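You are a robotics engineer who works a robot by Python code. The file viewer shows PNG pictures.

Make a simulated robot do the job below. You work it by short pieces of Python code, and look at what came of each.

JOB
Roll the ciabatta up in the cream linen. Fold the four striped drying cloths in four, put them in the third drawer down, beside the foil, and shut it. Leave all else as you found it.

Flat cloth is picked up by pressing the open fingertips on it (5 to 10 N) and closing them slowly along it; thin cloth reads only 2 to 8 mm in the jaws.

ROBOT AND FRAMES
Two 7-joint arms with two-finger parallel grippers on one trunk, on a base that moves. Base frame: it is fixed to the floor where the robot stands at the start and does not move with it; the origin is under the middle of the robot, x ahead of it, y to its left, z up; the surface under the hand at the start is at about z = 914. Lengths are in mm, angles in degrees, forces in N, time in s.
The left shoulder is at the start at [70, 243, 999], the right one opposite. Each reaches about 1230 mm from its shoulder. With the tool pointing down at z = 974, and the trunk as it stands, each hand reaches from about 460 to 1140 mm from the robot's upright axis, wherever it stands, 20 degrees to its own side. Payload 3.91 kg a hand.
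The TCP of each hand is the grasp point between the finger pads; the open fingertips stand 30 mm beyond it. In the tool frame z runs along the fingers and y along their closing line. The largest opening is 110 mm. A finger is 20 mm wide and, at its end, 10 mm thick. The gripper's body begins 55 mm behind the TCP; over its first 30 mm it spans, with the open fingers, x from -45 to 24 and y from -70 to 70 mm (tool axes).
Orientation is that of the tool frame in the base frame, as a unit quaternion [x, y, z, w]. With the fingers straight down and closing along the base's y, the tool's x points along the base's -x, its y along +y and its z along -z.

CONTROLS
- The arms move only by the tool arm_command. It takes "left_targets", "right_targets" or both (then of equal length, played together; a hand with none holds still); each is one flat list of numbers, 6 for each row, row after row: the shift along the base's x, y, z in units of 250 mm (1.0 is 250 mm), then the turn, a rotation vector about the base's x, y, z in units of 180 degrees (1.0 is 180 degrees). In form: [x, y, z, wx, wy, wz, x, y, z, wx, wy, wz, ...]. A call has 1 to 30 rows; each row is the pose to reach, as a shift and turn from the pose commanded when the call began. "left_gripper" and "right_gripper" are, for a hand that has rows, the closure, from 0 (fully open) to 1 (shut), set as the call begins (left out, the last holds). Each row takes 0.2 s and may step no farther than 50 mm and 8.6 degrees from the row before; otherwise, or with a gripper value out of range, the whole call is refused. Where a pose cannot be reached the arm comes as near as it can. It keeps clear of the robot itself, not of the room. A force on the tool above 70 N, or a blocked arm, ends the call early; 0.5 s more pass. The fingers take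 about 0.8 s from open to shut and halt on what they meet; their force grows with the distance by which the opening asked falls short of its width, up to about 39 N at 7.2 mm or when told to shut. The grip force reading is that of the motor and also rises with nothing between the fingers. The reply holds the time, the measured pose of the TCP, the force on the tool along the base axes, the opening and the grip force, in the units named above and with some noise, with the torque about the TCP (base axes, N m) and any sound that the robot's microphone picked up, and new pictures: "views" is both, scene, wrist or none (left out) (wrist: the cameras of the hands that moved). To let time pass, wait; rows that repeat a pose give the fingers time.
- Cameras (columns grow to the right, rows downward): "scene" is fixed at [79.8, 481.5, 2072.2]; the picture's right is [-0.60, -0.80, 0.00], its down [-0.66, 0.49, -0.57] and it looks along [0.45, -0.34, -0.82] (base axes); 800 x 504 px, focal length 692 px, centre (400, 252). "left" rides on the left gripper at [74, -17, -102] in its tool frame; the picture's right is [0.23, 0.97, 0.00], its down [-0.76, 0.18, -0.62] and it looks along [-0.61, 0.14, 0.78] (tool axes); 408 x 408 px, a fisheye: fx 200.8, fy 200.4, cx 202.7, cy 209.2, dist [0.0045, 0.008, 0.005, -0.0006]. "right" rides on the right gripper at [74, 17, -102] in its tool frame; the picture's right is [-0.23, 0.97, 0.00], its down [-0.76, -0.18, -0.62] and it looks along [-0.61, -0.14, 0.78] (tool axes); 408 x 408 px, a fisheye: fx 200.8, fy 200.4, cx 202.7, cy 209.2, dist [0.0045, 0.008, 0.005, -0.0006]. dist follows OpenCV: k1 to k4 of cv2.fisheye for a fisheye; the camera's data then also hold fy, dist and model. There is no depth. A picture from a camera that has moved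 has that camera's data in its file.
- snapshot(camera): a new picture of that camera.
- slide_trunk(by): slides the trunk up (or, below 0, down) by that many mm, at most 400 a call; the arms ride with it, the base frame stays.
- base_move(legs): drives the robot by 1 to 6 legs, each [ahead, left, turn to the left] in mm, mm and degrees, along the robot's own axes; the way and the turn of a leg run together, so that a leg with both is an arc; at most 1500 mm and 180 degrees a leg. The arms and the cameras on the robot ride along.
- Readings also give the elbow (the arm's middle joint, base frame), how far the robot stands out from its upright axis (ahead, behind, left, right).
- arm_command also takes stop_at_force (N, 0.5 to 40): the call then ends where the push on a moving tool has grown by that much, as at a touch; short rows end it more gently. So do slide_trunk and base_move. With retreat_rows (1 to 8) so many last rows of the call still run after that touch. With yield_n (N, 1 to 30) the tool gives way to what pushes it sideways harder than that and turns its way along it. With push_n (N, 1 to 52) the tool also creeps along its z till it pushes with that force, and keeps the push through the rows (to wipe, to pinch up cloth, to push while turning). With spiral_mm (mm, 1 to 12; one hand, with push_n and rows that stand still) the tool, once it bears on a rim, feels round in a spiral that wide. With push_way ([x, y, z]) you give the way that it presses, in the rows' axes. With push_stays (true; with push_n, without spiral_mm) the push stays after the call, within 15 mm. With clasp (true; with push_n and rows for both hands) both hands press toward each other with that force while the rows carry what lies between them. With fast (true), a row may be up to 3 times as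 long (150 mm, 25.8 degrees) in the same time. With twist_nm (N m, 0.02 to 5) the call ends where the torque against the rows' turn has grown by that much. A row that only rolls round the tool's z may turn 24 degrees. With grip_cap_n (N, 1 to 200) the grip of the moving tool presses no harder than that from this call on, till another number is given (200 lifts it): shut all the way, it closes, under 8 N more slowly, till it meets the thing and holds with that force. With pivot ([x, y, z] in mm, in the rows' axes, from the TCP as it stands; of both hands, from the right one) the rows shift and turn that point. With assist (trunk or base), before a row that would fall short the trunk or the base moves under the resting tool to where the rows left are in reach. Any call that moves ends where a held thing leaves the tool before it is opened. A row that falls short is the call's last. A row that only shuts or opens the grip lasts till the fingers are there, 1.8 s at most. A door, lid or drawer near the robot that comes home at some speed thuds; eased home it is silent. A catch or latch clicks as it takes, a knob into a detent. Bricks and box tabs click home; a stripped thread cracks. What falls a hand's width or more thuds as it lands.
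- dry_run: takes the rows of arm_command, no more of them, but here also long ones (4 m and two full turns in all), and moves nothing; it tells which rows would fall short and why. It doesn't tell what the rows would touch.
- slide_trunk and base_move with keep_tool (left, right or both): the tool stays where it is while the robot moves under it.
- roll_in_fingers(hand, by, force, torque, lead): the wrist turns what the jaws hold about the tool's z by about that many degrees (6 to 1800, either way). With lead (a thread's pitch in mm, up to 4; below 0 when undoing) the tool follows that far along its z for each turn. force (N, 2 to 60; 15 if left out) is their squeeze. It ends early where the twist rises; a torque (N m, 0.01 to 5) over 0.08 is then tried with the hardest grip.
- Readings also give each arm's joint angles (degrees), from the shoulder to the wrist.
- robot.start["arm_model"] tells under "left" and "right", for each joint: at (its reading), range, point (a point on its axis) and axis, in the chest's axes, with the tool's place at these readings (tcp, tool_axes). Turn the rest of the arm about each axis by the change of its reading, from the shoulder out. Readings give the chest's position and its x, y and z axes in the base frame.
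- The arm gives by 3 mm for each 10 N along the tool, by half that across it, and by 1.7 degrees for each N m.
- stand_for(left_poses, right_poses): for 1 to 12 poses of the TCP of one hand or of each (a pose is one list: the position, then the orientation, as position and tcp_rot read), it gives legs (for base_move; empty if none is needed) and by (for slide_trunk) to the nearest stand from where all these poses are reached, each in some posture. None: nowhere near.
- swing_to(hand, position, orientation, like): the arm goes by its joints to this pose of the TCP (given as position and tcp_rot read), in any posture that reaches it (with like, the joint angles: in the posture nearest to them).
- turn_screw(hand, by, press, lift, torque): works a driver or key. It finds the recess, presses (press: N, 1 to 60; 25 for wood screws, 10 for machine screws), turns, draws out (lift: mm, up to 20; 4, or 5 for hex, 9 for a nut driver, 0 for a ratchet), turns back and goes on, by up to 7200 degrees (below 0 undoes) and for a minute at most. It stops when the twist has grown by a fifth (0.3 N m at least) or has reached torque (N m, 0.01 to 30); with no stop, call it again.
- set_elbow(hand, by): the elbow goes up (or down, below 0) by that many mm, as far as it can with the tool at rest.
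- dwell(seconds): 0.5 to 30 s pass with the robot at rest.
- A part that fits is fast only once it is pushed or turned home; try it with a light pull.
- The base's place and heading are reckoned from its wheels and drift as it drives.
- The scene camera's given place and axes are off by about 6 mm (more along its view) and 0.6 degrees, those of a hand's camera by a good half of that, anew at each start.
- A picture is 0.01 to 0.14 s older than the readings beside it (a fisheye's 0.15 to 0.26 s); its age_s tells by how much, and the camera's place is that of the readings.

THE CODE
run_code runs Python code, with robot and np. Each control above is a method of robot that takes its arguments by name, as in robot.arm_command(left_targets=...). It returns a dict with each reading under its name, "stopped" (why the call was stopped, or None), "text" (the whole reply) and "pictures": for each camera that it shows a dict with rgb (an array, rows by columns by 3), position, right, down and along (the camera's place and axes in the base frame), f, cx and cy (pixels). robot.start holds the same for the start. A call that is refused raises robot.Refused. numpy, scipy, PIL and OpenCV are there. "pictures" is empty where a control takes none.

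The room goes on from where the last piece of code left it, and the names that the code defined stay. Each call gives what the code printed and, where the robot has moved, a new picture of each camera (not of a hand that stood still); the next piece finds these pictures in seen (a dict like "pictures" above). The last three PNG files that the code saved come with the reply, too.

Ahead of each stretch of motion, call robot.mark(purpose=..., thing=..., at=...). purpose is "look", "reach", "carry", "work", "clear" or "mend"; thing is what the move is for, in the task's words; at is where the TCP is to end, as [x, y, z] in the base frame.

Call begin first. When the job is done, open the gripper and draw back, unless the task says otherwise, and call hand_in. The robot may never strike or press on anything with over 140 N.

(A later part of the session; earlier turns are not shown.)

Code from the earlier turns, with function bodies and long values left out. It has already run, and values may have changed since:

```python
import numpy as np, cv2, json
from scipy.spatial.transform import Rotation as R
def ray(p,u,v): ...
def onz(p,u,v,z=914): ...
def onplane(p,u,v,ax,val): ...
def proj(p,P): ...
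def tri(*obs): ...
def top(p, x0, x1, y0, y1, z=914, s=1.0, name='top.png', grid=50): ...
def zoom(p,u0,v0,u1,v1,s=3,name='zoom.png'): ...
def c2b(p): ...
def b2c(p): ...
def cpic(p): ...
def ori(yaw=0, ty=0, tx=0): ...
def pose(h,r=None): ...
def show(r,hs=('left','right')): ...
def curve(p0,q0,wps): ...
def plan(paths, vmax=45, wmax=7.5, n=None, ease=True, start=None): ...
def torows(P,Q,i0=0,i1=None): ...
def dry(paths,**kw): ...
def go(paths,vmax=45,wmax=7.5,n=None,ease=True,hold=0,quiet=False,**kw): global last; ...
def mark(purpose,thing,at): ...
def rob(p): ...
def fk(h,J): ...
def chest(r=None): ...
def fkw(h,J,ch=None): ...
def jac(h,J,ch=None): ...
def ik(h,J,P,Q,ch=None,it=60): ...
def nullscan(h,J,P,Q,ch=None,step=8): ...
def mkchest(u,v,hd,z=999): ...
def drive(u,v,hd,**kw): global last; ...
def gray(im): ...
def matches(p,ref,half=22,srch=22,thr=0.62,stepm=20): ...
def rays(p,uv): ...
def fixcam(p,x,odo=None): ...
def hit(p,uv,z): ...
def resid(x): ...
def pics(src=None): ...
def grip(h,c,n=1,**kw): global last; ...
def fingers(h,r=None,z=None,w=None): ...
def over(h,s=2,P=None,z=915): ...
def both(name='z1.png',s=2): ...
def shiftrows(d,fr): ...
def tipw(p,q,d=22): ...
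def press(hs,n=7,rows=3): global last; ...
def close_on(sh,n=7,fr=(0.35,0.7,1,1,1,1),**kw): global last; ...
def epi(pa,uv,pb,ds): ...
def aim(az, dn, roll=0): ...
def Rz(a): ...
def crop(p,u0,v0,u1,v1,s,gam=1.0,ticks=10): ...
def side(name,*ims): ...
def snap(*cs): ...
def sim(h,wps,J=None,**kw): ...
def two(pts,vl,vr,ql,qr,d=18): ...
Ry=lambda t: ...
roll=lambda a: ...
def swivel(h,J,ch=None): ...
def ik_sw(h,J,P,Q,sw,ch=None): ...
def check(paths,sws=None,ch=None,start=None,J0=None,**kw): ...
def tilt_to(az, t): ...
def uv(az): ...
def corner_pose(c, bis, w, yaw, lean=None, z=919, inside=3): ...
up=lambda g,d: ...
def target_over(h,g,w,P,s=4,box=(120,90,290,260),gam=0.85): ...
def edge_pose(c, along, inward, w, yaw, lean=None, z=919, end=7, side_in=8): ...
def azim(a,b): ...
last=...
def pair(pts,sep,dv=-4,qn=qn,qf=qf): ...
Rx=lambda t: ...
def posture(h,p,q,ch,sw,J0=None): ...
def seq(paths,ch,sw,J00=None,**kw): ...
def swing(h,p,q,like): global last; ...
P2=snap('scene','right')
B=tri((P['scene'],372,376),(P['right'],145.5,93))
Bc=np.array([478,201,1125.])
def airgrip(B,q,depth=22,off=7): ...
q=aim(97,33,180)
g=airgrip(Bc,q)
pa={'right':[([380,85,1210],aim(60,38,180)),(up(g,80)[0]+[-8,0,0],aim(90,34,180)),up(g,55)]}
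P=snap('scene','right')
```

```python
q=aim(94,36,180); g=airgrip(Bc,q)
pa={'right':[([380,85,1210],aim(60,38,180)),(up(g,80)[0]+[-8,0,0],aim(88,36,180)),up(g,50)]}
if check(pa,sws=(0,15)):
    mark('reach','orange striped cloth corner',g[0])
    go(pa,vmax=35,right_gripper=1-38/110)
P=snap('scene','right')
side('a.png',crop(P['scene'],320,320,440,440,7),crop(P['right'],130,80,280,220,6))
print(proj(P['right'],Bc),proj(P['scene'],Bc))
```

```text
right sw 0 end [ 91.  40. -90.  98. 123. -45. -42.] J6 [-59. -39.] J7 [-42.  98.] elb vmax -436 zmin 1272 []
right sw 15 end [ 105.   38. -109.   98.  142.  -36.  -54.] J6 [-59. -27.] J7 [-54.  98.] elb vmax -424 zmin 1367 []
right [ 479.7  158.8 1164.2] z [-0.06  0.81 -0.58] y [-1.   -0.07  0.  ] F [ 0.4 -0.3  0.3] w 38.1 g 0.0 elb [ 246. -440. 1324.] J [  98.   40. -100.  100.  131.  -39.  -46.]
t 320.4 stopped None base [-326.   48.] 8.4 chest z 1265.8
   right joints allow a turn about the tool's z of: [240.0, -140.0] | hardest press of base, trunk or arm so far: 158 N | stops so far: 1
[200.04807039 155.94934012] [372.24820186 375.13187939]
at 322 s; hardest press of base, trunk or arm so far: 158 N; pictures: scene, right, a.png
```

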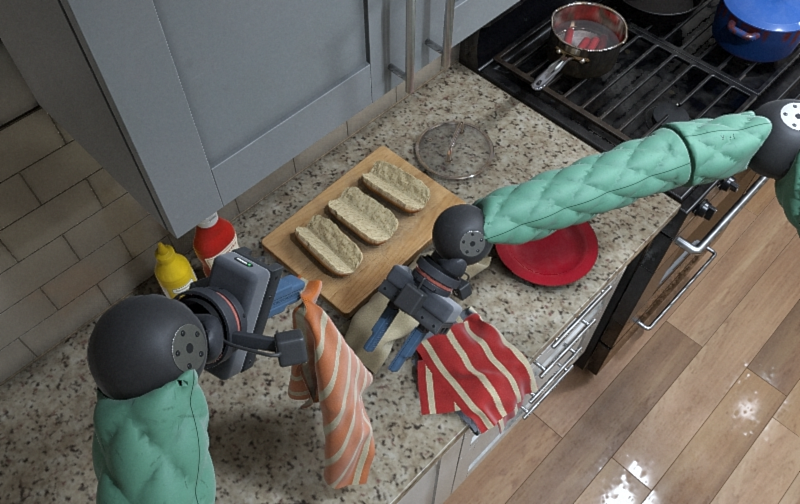

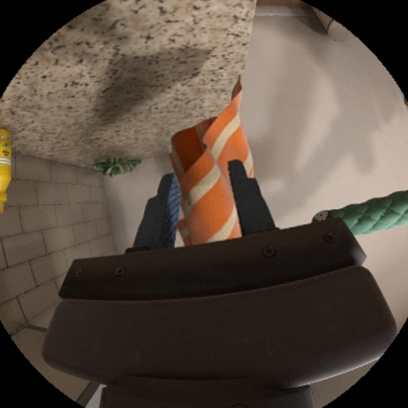

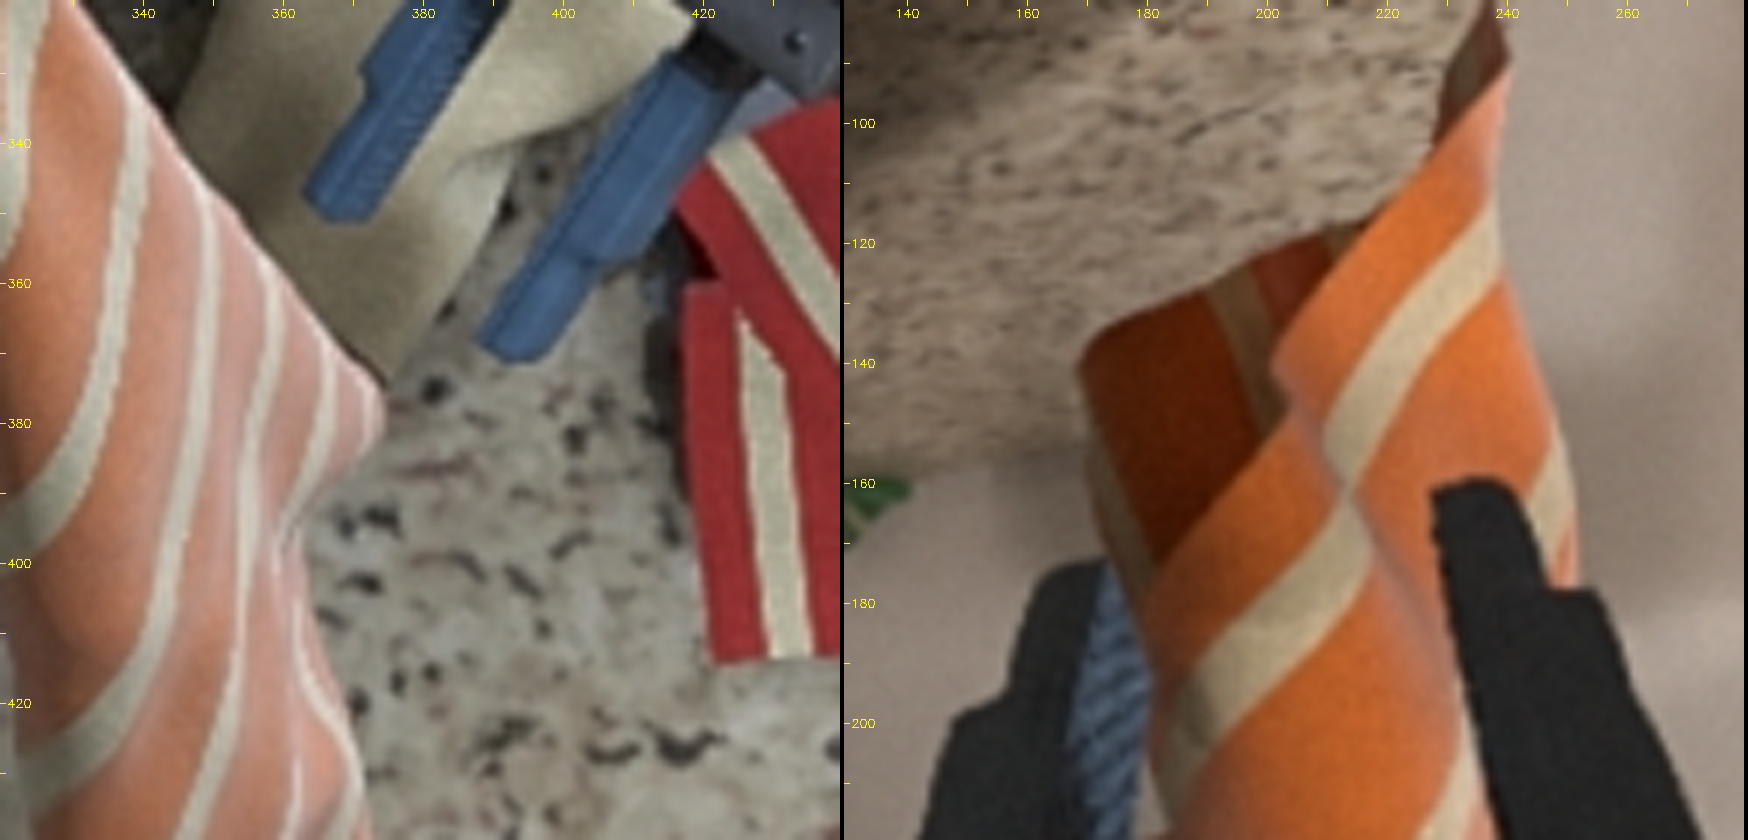

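```python
print(tri((P2['right'],145.5,93),(P['right'],181,175)))
print(tri((P2['right'],145.5,93),(P['right'],200.5,141)))
print(tri((P2['right'],153.5,108),(P['right'],184,208)))
print(tri((P2['right'],153.5,108),(P['scene'],372,377)))
epi(P2['right'],(145.5,93),P['right'],[280,290,300,310,320,330])
epi(P2['right'],(153.5,108),P['right'],[280,290,300,310,320,330])
epi(P2['right'],(158,72),P['right'],[280,290,300,310,320,330])
epi(P2['right'],(172,43),P['right'],[280,290,300,310,320,330])
P3=snap('scene','right')
side('a.png',crop(P3['right'],140,60,280,250,6,0.7))
```

```text
(array([ 497.7,  209.8, 1129.1]), [7.6, 7.6])
(array([ 475.4,  197.7, 1119.7]), [6.7, 6.7])
(array([ 501.3,  216.4, 1157.1]), [9.9, 9.9])
(array([ 469.9,  206.6, 1149.2]), [3.8, 3.8])
280 [ 461.  193. 1129.] [220.3 154.7]
290 [ 470.  197. 1127.] [209.3 155.6]
300 [ 479.  201. 1125.] [198.9 156.6]
310 [ 488.  205. 1123.] [189.  157.6]
320 [ 497.  209. 1122.] [179.6 158.6]
330 [ 506.  213. 1120.] [170.8 159.6]
280 [ 462.  199. 1152.] [224.3 182.3]
290 [ 471.  203. 1151.] [213.6 183.4]
300 [ 480.  207. 1150.] [203.4 184.6]
310 [ 489.  212. 1149.] [193.8 185.7]
320 [ 498.  216. 1147.] [184.7 186.8]
330 [ 507.  220. 1146.] [176.1 187.8]
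280 [ 446.  211. 1107.] [230.5 133.2]
290 [ 455.  215. 1104.] [220.9 133.7]
300 [ 463.  220. 1101.] [211.7 134.2]
310 [ 472.  225. 1098.] [203.  134.8]
320 [ 480.  229. 1096.] [194.7 135.5]
330 [ 489.  234. 1093.] [186.9 136.2]
280 [ 424.  227. 1075.] [244.  107.8]
290 [ 431.  232. 1071.] [235.7 107.7]
300 [ 439.  238. 1067.] [227.8 107.8]
310 [ 446.  243. 1064.] [220.2 108. ]
320 [ 454.  248. 1060.] [213.  108.2]
330 [ 462.  253. 1056.] [206.1 108.5]
at 322 s; hardest press of base, trunk or arm so far: 158 N; pictures: a.png
```

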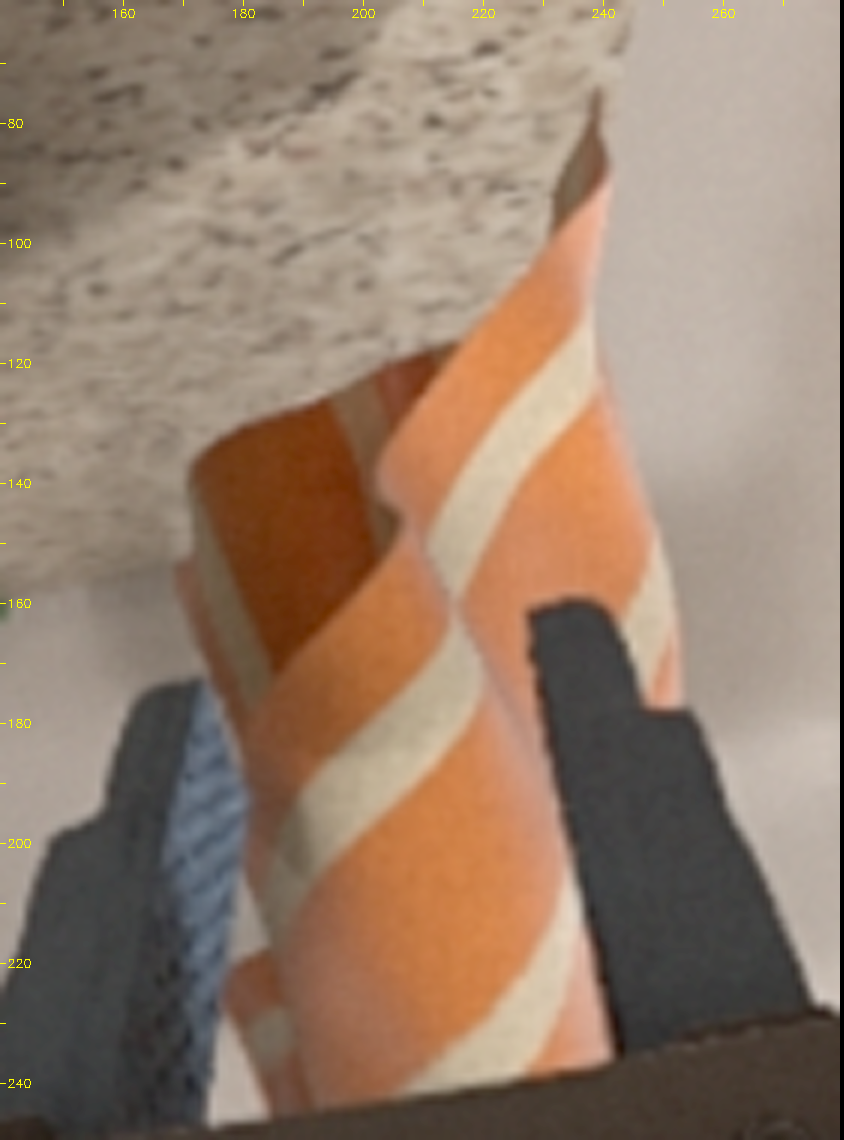

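```python
P=snap('scene','left','right')
side('a.png',crop(P['scene'],275,340,385,500,6),crop(P['left'],270,110,380,200,8))
side('b.png',crop(P['right'],140,60,280,250,6,0.7))
for nm,px in (('B?',(289,397)),('D?',(314,402)),('C',(366,483)),('C2',(332,487))):
    o,d=ray(P['scene'],*px); print(nm)
    for z in (1200,1150,1100,1050,1000,960):
        X=o+d*(z-o[2])/d[2]; print('  ',X.round(),proj(P['left'],X).round(),proj(P['right'],X).round(),round(np.linalg.norm(X-[498,279,1439])))
```

```text
B?
   [ 507.  323. 1200.] [325. 179.] [197. 227.] 243
   [ 528.  315. 1150.] [321. 179.] [176. 197.] 293
   [ 548.  306. 1100.] [318. 179.] [155. 166.] 344
   [ 569.  298. 1050.] [316. 179.] [135. 136.] 396
   [ 589.  289. 1000.] [314. 179.] [117. 109.] 448
   [606. 283. 960.] [313. 179.] [105.  90.] 491
D?
   [ 478.  304. 1200.] [329. 158.] [216. 226.] 241
   [ 497.  295. 1150.] [324. 160.] [195. 192.] 289
   [ 516.  285. 1100.] [321. 162.] [173. 158.] 340
   [ 535.  275. 1050.] [319. 163.] [152. 124.] 391
   [ 554.  266. 1000.] [317. 164.] [133.  95.] 443
   [569. 258. 960.] [316. 164.] [119.  74.] 485
C
   [ 352.  327. 1200.] [393. 110.] [295. 208.] 284
   [ 364.  319. 1150.] [383. 116.] [285. 177.] 321
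   [ 375.  311. 1100.] [376. 121.] [272. 144.] 362
   [ 387.  303. 1050.] [370. 125.] [257. 112.] 405
   [ 398.  294. 1000.] [365. 128.] [242.  82.] 450
   [408. 288. 960.] [361. 130.] [230.  60.] 487
C2
   [ 378.  361. 1200.] [398. 140.] [274. 210.] 280
   [ 391.  354. 1150.] [388. 144.] [262. 182.] 317
   [ 404.  348. 1100.] [380. 147.] [249. 153.] 358
   [ 417.  342. 1050.] [373. 149.] [235. 124.] 402
   [ 430.  335. 1000.] [368. 150.] [220.  97.] 448
   [441. 330. 960.] [365. 151.] [209.  78.] 485
at 322 s; hardest press of base, trunk or arm so far: 158 N; pictures: a.png, b.png
```

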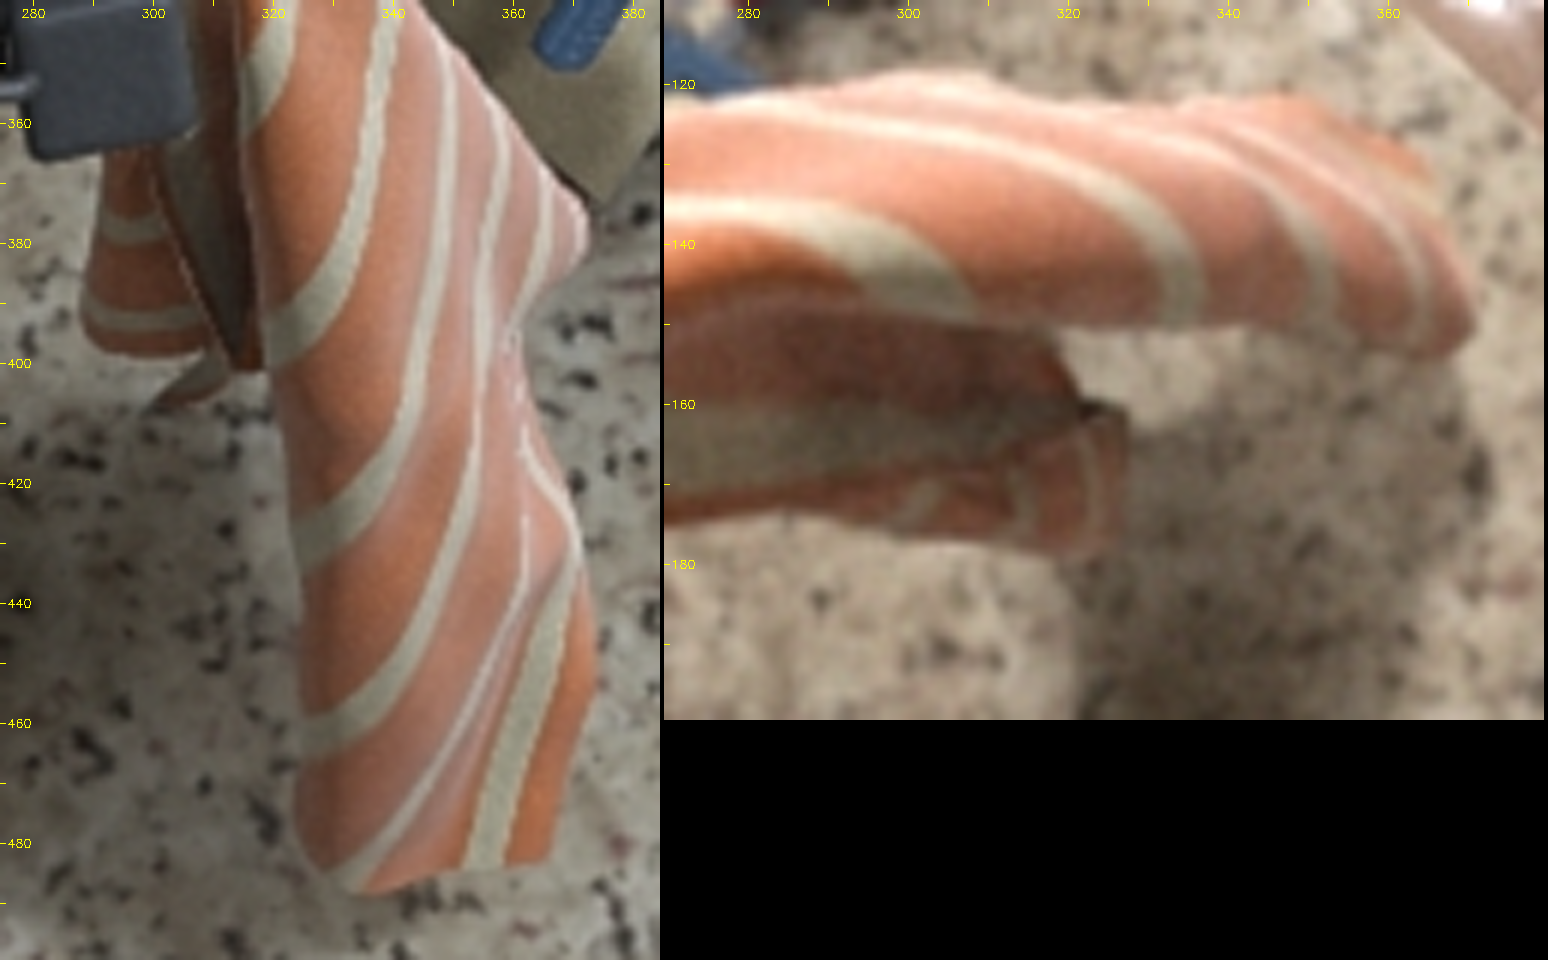

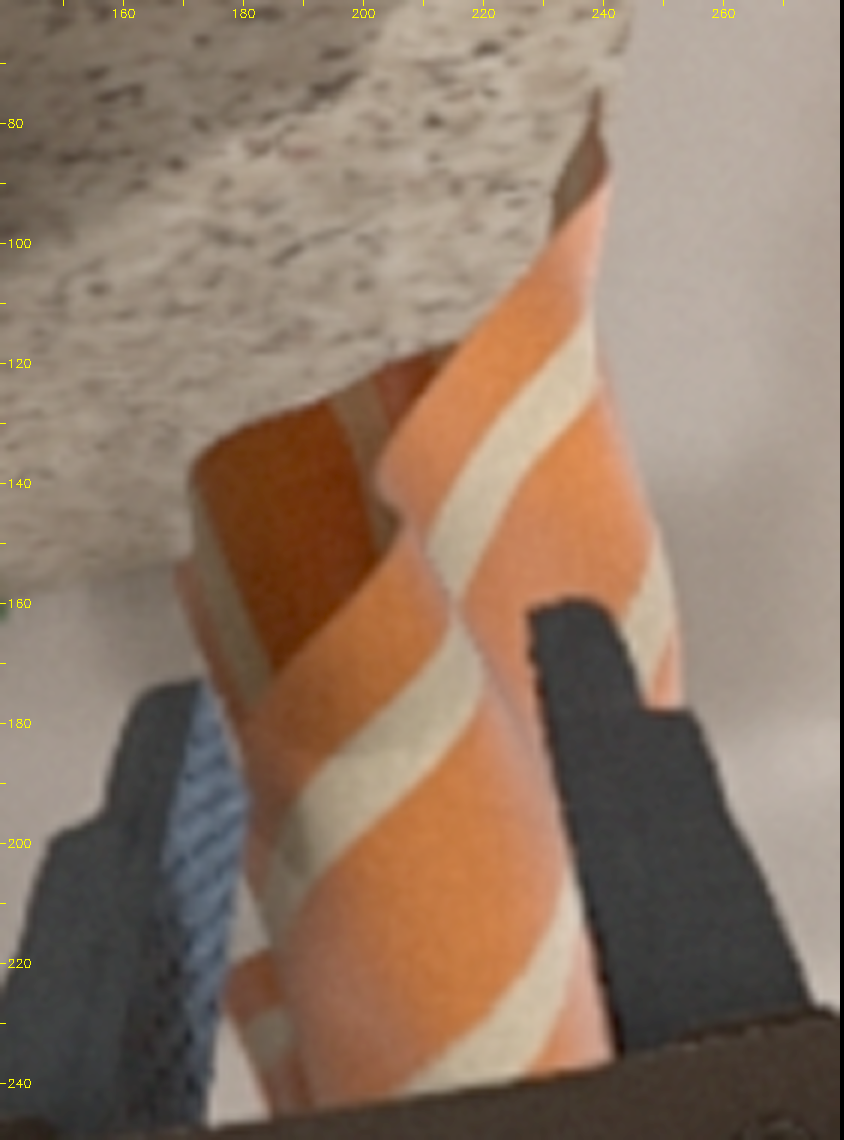

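```python
print(tri((P['scene'],366,483),(P['right'],239,74),(P['left'],365.5,131)))
print(tri((P['scene'],373.5,450),(P['right'],241,88)))
print(tri((P['scene'],355,484),(P['right'],234,85)))
print(tri((P['scene'],332,487),(P['left'],367,153)))
pl,ql=pose('left'); pr,qr=pose('right')
C=np.array([401,292,1095.]); q=aim(54,-20,0); pre=C-q.apply([0,0,130])
for mr in (90,-90):
    pa={'left':[(pl+[0,0,30],ql),(pl+[0,0,80],ql),(pl+[0,0,110],ql)],'right':[([420,100,1190],aim(70,36,180 if mr>0 else -180)),([340,130,1140],aim(48,15,mr)),(pre,q)]}
    check(pa,sws=(0,15))
```

```text
(array([401. , 295. , 985.3]), [3.3, 1.9, 3.9])
(array([ 415.9,  257. , 1033.8]), [3.1, 3.1])
(array([409.5, 306.6, 996.8]), [0.5, 0.5])
(array([437.1, 335.1, 979.8]), [2.7, 2.7])
left sw 0 end [120.  38. -91.  75. 142. -74.  50.] J6 [-78. -69.] J7 [49. 58.] elb vmax 686 zmin 1331 []
left sw 15 end [ 131.   36. -110.   75.  156.  -69.   41.] J6 [-78. -63.] J7 [40. 58.] elb vmax 687 zmin 1331 ['J5']
right sw 0 end [  70.   40. -102.  121.  -65.  -51.  -54.] J6 [-55. -36.] J7 [-54.   8.] elb vmax -434 zmin 1111 []
right sw 15 end [  85.   35. -119.  121.  -63.  -63.  -47.] J6 [-64. -25.] J7 [-47.  21.] elb vmax -399 zmin 1206 []
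left sw 0 end [120.  38. -91.  75. 142. -74.  50.] J6 [-78. -69.] J7 [49. 58.] elb vmax 686 zmin 1331 []
left sw 15 end [ 131.   36. -110.   75.  156.  -69.   41.] J6 [-78. -63.] J7 [40. 58.] elb vmax 687 zmin 1331 ['J5']
right sw 0 end [  70.   40. -102.  121.  -65.  -51.  306.] J6 [-51. -27.] J7 [-47. 306.] elb vmax -434 zmin 1108 ['J7']
right sw 15 end [  85.   35. -119.  121.  -63.  -63.  313.] J6 [-63. -16.] J7 [-47. 313.] elb vmax -399 zmin 1206 ['J7', 'sing']
at 322 s; hardest press of base, trunk or arm so far: 158 N; pictures: none, as the robot has not moved
```

```python
def frame(zt,xt):
    z=np.array(zt,float); z/=np.linalg.norm(z); x=np.array(xt,float); x-=z*(x@z); x/=np.linalg.norm(x)
    return R.from_matrix(np.array([x,np.cross(z,x),z]).T)
s=np.array([0.66,0.75,-0.03]); l=np.array([0.15,-0.5,0.85]); lp=l-s*(l@s); lp/=np.linalg.norm(lp)
q=frame(s*np.cos(0.38)+lp*np.sin(0.38),l); print(q.apply([0,0,1]),q.apply([1,0,0]))
C=np.array([401,295,1095.]); pre=C-q.apply([0,0,110])
pa={'left':[(pl+[0,0,30],ql),(pl+[0,0,80],ql),(pl+[0,0,110],ql)],'right':[([420,100,1190],aim(70,36,180)),([340,140,1140],aim(45,15,90)),(pre,q)]}
sl=swivel('left',last['left_joint angles'])
ok=check(pa); check({'right':pa['right']},sws=(0,15))
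if ok:
    mark('reach','orange striped cloth corner',C)
    go(pa,vmax=35)
P=snap('scene','left','right')
side('a.png',crop(P['scene'],275,330,440,504,5),crop(P['right'],130,60,280,240,5,0.8))
```

```text
[0.74947076 0.5899741  0.30037333] [ 0.09597051 -0.54573696  0.83244269]
left sw -20 end [106.  36. -66.  75. 124. -83.  59.] J6 [-83. -78.] J7 [58. 59.] elb vmax 678 zmin 1331 []
right sw 7 end [  80.   29. -112.  123.  -47.  -77.  -37.] J6 [-77. -31.] J7 [-47.  14.] elb vmax -343 zmin 1168 []
right sw 0 end [  74.   31. -106.  123.  -48.  -72.  -42.] J6 [-72. -36.] J7 [-47.   9.] elb vmax -360 zmin 1121 []
right sw 15 end [  87.   26. -120.  123.  -44.  -81.  -32.] J6 [-81. -25.] J7 [-47.  22.] elb vmax -318 zmin 1218 []
left [ 492.3  301.  1568.5] z [ 0.2  -0.74 -0.65] y [-0.17  0.62 -0.76] F [ 1.6 -0.8  1.6] w 1.7 g 39.1 elb [  98.  646. 1398.] J [105.  36. -63.  76. 122. -85.  60.]
right [ 319.4  230.6 1061.9] z [0.75 0.59 0.31] y [ 0.66 -0.59 -0.46] F [ 0.2 -0.1  0.6] w 38.1 g 0.0 elb [ 305. -283. 1281.] J [  94.   22. -127.  124.  -42.  -88.  -27.]
t 327.9 stopped None base [-326.   48.] 8.4 chest z 1264.9
   left joints allow a turn about the tool's z of: [230.0, -120.0] | right joints allow a turn about the tool's z of: [340.0, -160.0] | hardest press of base, trunk or arm so far: 158 N | stops so far: 1
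at 328 s; hardest press of base, trunk or arm so far: 158 N; pictures: scene, right, left, a.png
```

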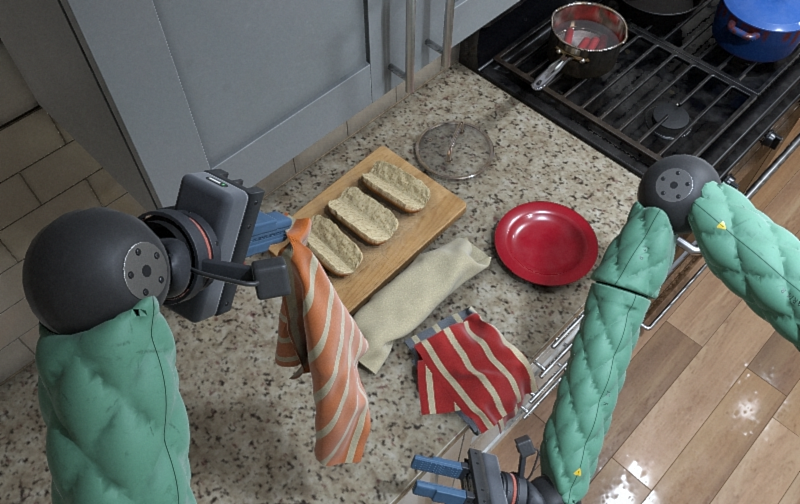

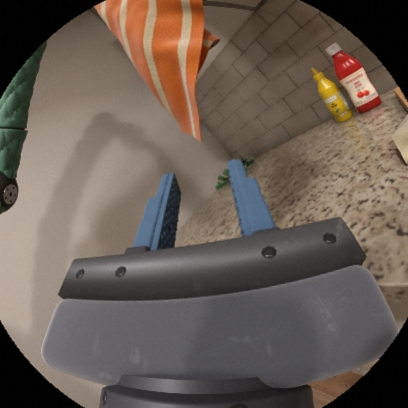

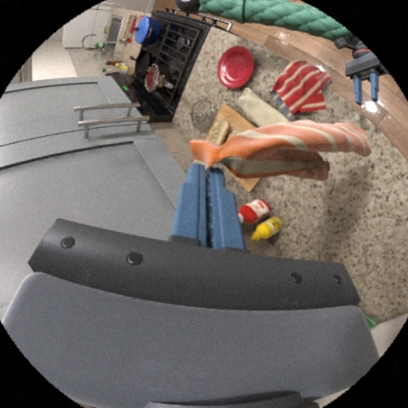

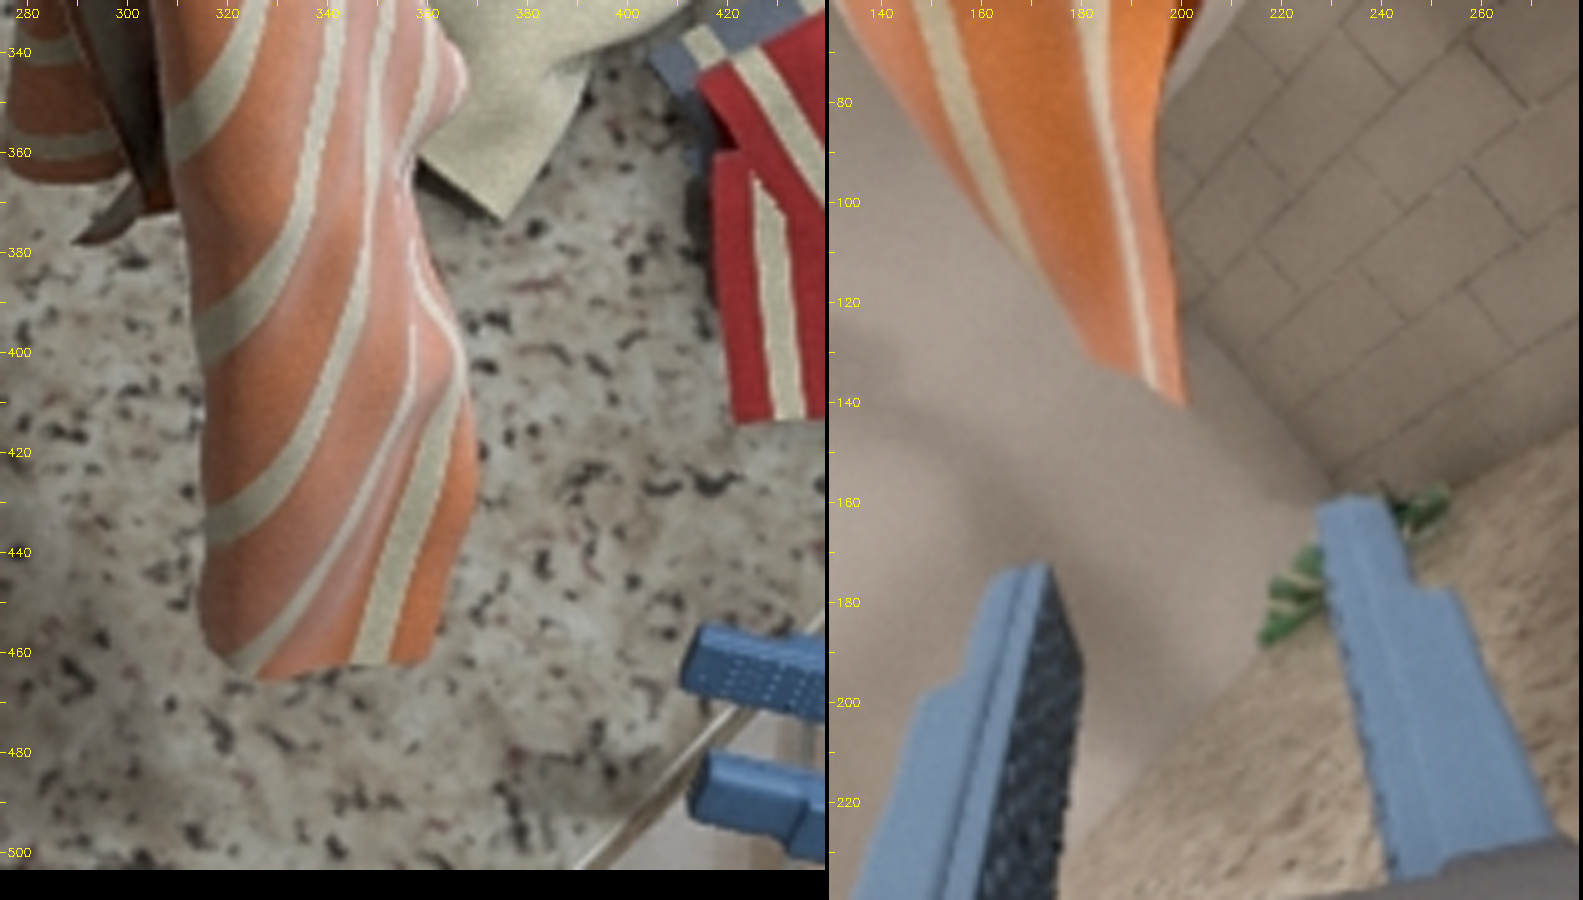

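```python
C,e=tri((P['scene'],360,462),(P['right'],201.5,141)); print(C,e)
p,q=pose('right'); print('in tool',q.inv().apply(C-p).round(1))
for a,b in(((349,462),(194,137)),((370.5,425),(195,92)),((326,466),(172,117))):
    X,e=tri((P['scene'],*a),(P['right'],*b)); print(X,e,q.inv().apply(X-C).round())
```

```text
[ 403.4  296.4 1095.7] [0.4, 0.4]
in tool [ -0.1   0.8 111.9]
[ 410.6  309.9 1106.4] [1.3, 1.3] [ 2. -8. 17.]
[ 417.1  261.8 1140.8] [3.8, 3.8] [58.  9.  4.]
[ 421.1  338.9 1148.8] [4.2, 4.2] [ 23. -38.  55.]
at 328 s; hardest press of base, trunk or arm so far: 158 N; pictures: none, as the robot has not moved
```

```python
g=(C+q.apply([7,-3,24-30]),q)
mark('reach','orange striped cloth corner',g[0])
go({'right':[g]},vmax=25,quiet=True)
grip('right',1,grip_cap_n=30)
P=snap('scene','right')
side('a.png',crop(P['scene'],275,380,440,504,5),crop(P['right'],130,100,280,240,5,0.8))
```

```text
right [ 396.9  290.6 1101.4] z [0.75 0.59 0.31] y [ 0.66 -0.59 -0.46] F [ 0.1 -0.1  0.7] w 1.9 g 39.2 elb [ 309. -250. 1307.] J [  97.   19. -123.  114.  -36.  -79.  -24.]
t 331.4 stopped None base [-326.   48.] 8.4 chest z 1264.3
   right joints allow a turn about the tool's z of: [320.0, -170.0] | hardest press of base, trunk or arm so far: 158 N | stops so far: 1
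at 332 s; hardest press of base, trunk or arm so far: 158 N; pictures: scene, right, a.png
```

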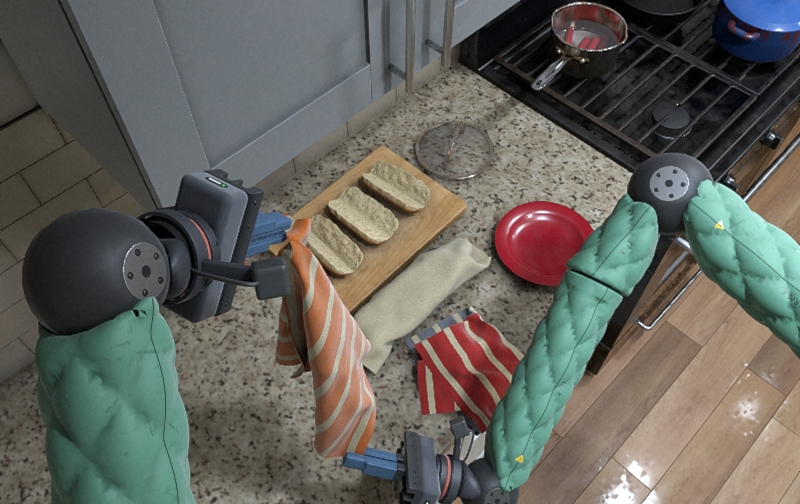

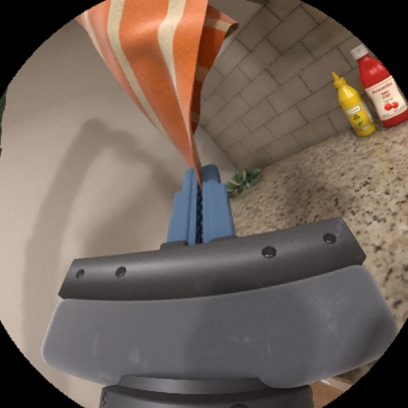

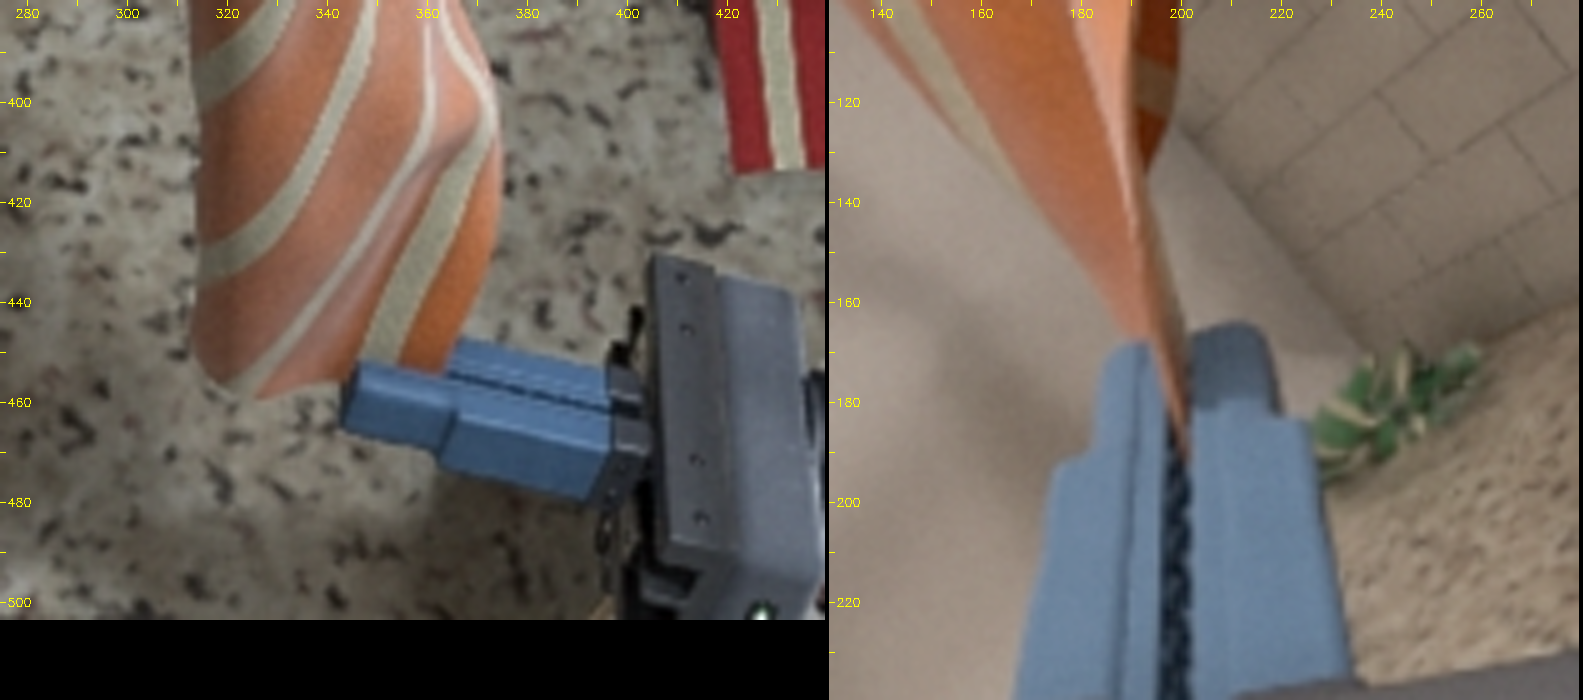

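```python
qR=aim(80,50,180)
pa={'right':[([410,230,1190],aim(48,10,80)),([440,200,1330],aim(62,35,130)),([460,200,1460],qR)],
    'left':[([485,340,1490],Rz(15)*ori(0,0,-50)),([470,400,1340],Rz(5)*ori(-25,0,-52)),([460,420,1190],ori(-60,0,-58))]}
out=plan(pa); d=[np.linalg.norm(a+qa.apply([0,0,25])-b-qb.apply([0,0,20])) for a,qa,b,qb in zip(out['left'][0],out['left'][1],out['right'][0],out['right'][1])]
print(np.round(d))
ok=check(pa); check(pa,sws=(0,15))
pb={'left':[([440,450,1185],ori(-85,0,-62))]}
```

```text
[453. 449. 437. 421. 402. 381. 358. 335. 310. 284. 256. 226. 200. 180. 169. 168. 179. 201. 232. 270. 308. 326.]
right sw 24 end [ 130.   29. -111.   90.  138.  -53.  -21.] J6 [-79. -25.] J7 [-26.  15.] elb vmax -246 zmin 1302 []
left sw -23 end [ 69.  49. -55.  87. 127. -81. -32.] J6 [-85. -81.] J7 [-32.  59.] elb vmax 739 zmin 1148 []
right sw 0 end [112.  31. -83.  90. 115. -67.  -9.] J6 [-79. -44.] J7 [-28.  -9.] elb vmax -246 zmin 1183 []
right sw 15 end [ 124.   31. -100.   90.  128.  -58.  -15.] J6 [-79. -33.] J7 [-23.   2.] elb vmax -246 zmin 1289 []
left sw 0 end [ 92.  54. -90.  87. 146. -70. -45.] J6 [-85. -69.] J7 [-45.  59.] elb vmax 762 zmin 1277 []
left sw 15 end [ 108.   52. -115.   87.  161.  -65.  -55.] J6 [-85. -65.] J7 [-55.  59.] elb vmax 751 zmin 1363 ['J5']
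at 332 s; hardest press of base, trunk or arm so far: 158 N; pictures: none, as the robot has not moved
```

```python
pa['left']=[([485,380,1470],Rz(15)*ori(0,0,-50)),([470,450,1320],Rz(5)*ori(-25,0,-52)),([460,420,1170],ori(-60,0,-58))]
if check(pa):
    mark('carry','orange striped cloth',[460,200,1460])
    go(pa,vmax=38,quiet=True)
    if not last['stopped']:
        mark('clear','orange striped cloth',[440,450,1185])
        grip('left',1-38/110)
        go({'left':[([430,450,1185],ori(-80,0,-62))]},vmax=25)
        last=robot.dwell(seconds=2)
P=snap('scene','left','right')
side('a.png',crop(P['scene'],270,220,470,504,4),crop(P['left'],80,0,330,250,4,0.8))
```

```text
right sw 24 end [ 130.   29. -111.   90.  138.  -53.  -21.] J6 [-79. -25.] J7 [-26.  15.] elb vmax -246 zmin 1302 []
left sw -23 end [ 67.  49. -54.  88. 126. -80. -33.] J6 [-85. -80.] J7 [-33.  59.] elb vmax 745 zmin 1137 []
left [ 459.   419.3 1170.6] z [-0.01 -0.85 -0.53] y [ 0.87  0.26 -0.42] F [ 1.6 -1.   2. ] w 37.7 g 0.0 elb [  -3.  735. 1134.] J [ 66.  49. -52.  89. 125. -81. -32.]
t 338.8 stopped None base [-326.   48.] 8.4 chest z 1264.3
   left joints allow a turn about the tool's z of: [140.0, -220.0] | hardest press of base, trunk or arm so far: 158 N | stops so far: 1
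left [ 429.9  449.7 1184.7] z [ 0.01 -0.88 -0.47] y [ 0.98  0.09 -0.15] F [ 1.7 -1.6  2.3] w 37.7 g 0.1 elb [ -36.  751. 1121.] J [ 62.  52. -46.  91. 128. -82. -52.]
t 340.3 stopped None base [-326.   48.] 8.4 chest z 1265.7
   left joints allow a turn about the tool's z of: [130.0, -240.0] | hardest press of base, trunk or arm so far: 158 N | stops so far: 1
at 345 s; hardest press of base, trunk or arm so far: 158 N; pictures: scene, right, left, a.png
```

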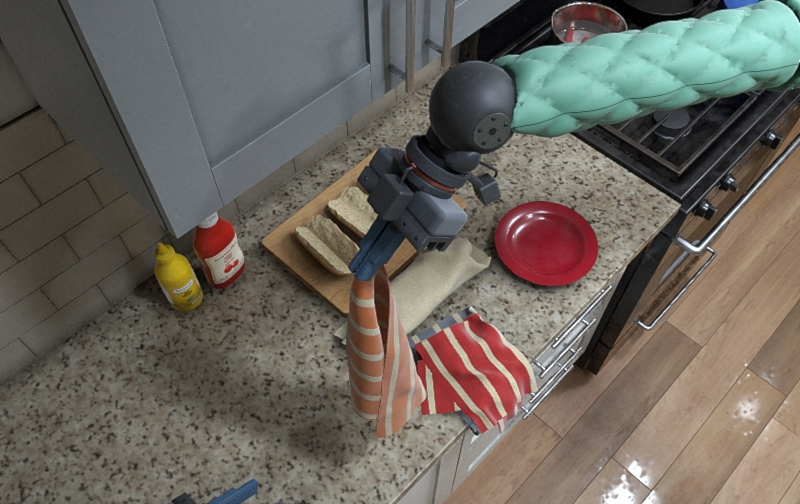

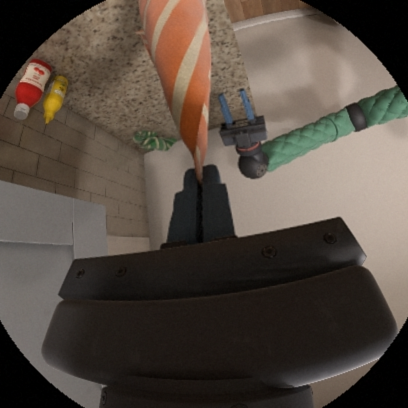

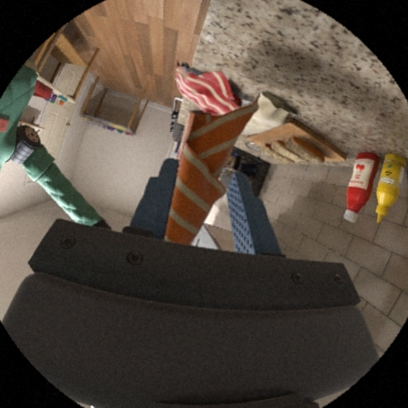

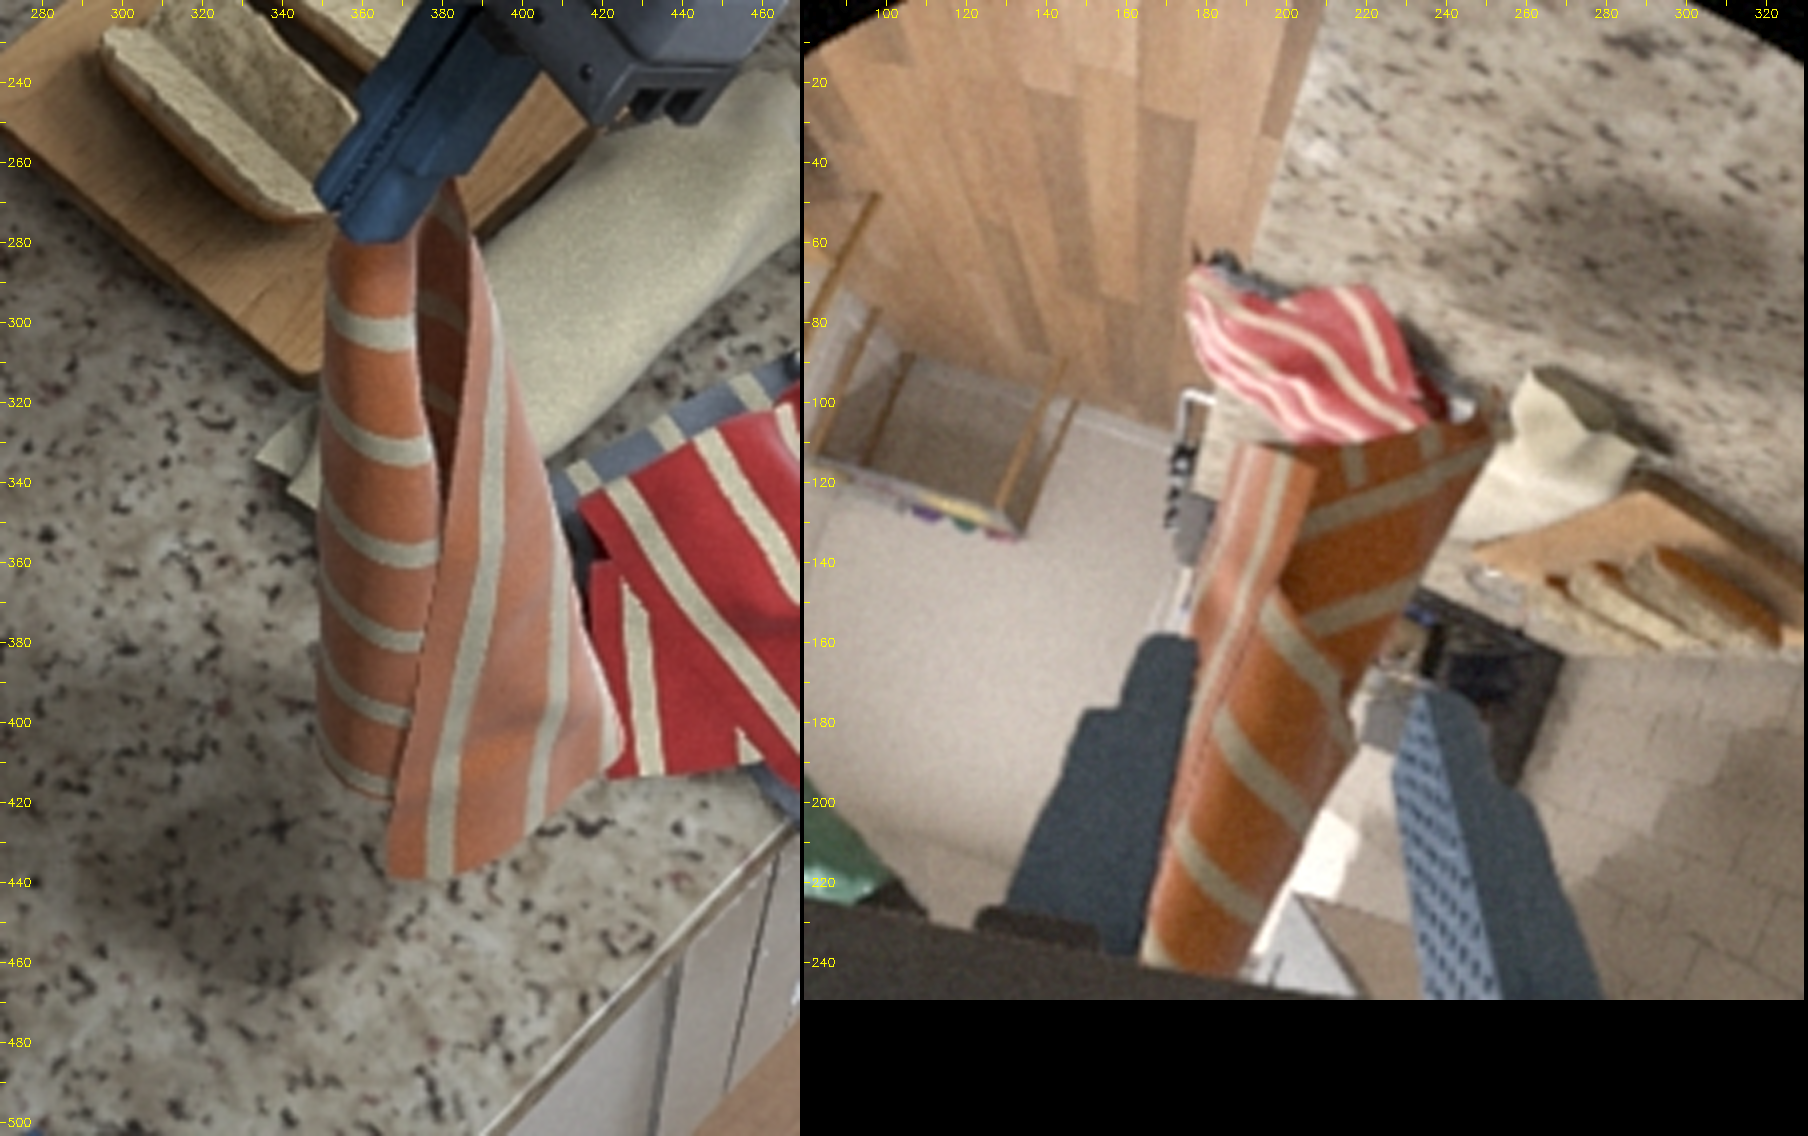

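```python
P2=snap('scene','left','right')
side('a.png',crop(P2['scene'],340,380,440,460,9),crop(P2['left'],165,90,260,190,8,0.7))
print(tri((P['scene'],366,439),(P['left'],207,115)))
print(tri((P['scene'],379,439),(P['left'],199,112)))
print(tri((P['scene'],403,428),(P['left'],189,111)))
print(tri((P['scene'],370,410),(P['left'],199,145)))
print(pose('right')[0]+pose('right')[1].apply([0,0,10]))
for stand in [(-326,48,8.4),(-380,10,8)]:
  for sw in (-15,5,25):
    ch=mkchest(*stand,1263); print(stand)
    pts=[(340,1180,-15),(420,1100,0),(520,1010,15),(470,1050,-10),(390,1030,-40),(340,935,-55)]
    seq(two(pts,535,165,ori(-90),ori(-270)),ch,sw)
```

```text
(array([ 432.3,  262.7, 1074.5]), [4.2, 4.2])
(array([ 420. ,  247.9, 1070.3]), [4.2, 4.2])
(array([ 406.8,  209.1, 1063.9]), [2.5, 2.5])
(array([ 443.6,  239.3, 1121. ]), [1.3, 1.3])
[ 462.08534148  206.38586808 1451.64203237]
(-326, 48, 8.4)
left sw -15 end [ 17.  65. -31. 123.  27. -50. -43.] J6 [-108.  -50.] J7 [-69. -43.] elb vmax 804 zmin 1040 []
right sw -15 end [  63.   27.  -89.  123.    9. -102.    5.] J6 [-109.  -99.] J7 [-25.   5.] elb vmax -259 zmin 1043 []
(-326, 48, 8.4)
left sw 5 end [ 59.  75. -82. 123.  19. -43. -20.] J6 [-97. -43.] J7 [-68. -20.] elb vmax 828 zmin 1180 []
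right sw 5 end [  81.   25. -108.  123.   21.  -98.   23.] J6 [-98. -84.] J7 [-27.  23.] elb vmax -265 zmin 1183 []
(-326, 48, 8.4)
left sw 25 end [ 110.   68. -141.  123.    7.  -39.    7.] J6 [-85. -37.] J7 [-72.   7.] elb vmax 818 zmin 1315 ['J3']
right sw 25 end [  98.   17. -125.  123.   30.  -90.   39.] J6 [-90. -68.] J7 [-31.  39.] elb vmax -235 zmin 1319 []
(-380, 10, 8)
left sw -15 end [ 24.  64. -35. 115.  32. -47. -48.] J6 [-107.  -47.] J7 [-78. -48.] elb vmax 760 zmin 1046 []
right sw -15 end [ 64.  23. -88. 114.  11. -98.   3.] J6 [-107.  -96.] J7 [-32.   3.] elb vmax -228 zmin 1049 []
(-380, 10, 8)
left sw 5 end [ 63.  73. -83. 115.  25. -38. -25.] J6 [-98. -38.] J7 [-77. -25.] elb vmax 786 zmin 1182 []
right sw 5 end [  82.   21. -106.  114.   22.  -93.   19.] J6 [-93. -82.] J7 [-33.  19.] elb vmax -233 zmin 1184 []
(-380, 10, 8)
left sw 25 end [ 108.   67. -138.  115.   11.  -33.    4.] J6 [-88. -32.] J7 [-80.   4.] elb vmax 775 zmin 1314 []
right sw 25 end [  97.   15. -123.  114.   32.  -85.   35.] J6 [-85. -67.] J7 [-37.  35.] elb vmax -211 zmin 1315 []
at 346 s; hardest press of base, trunk or arm so far: 158 N; pictures: a.png
```

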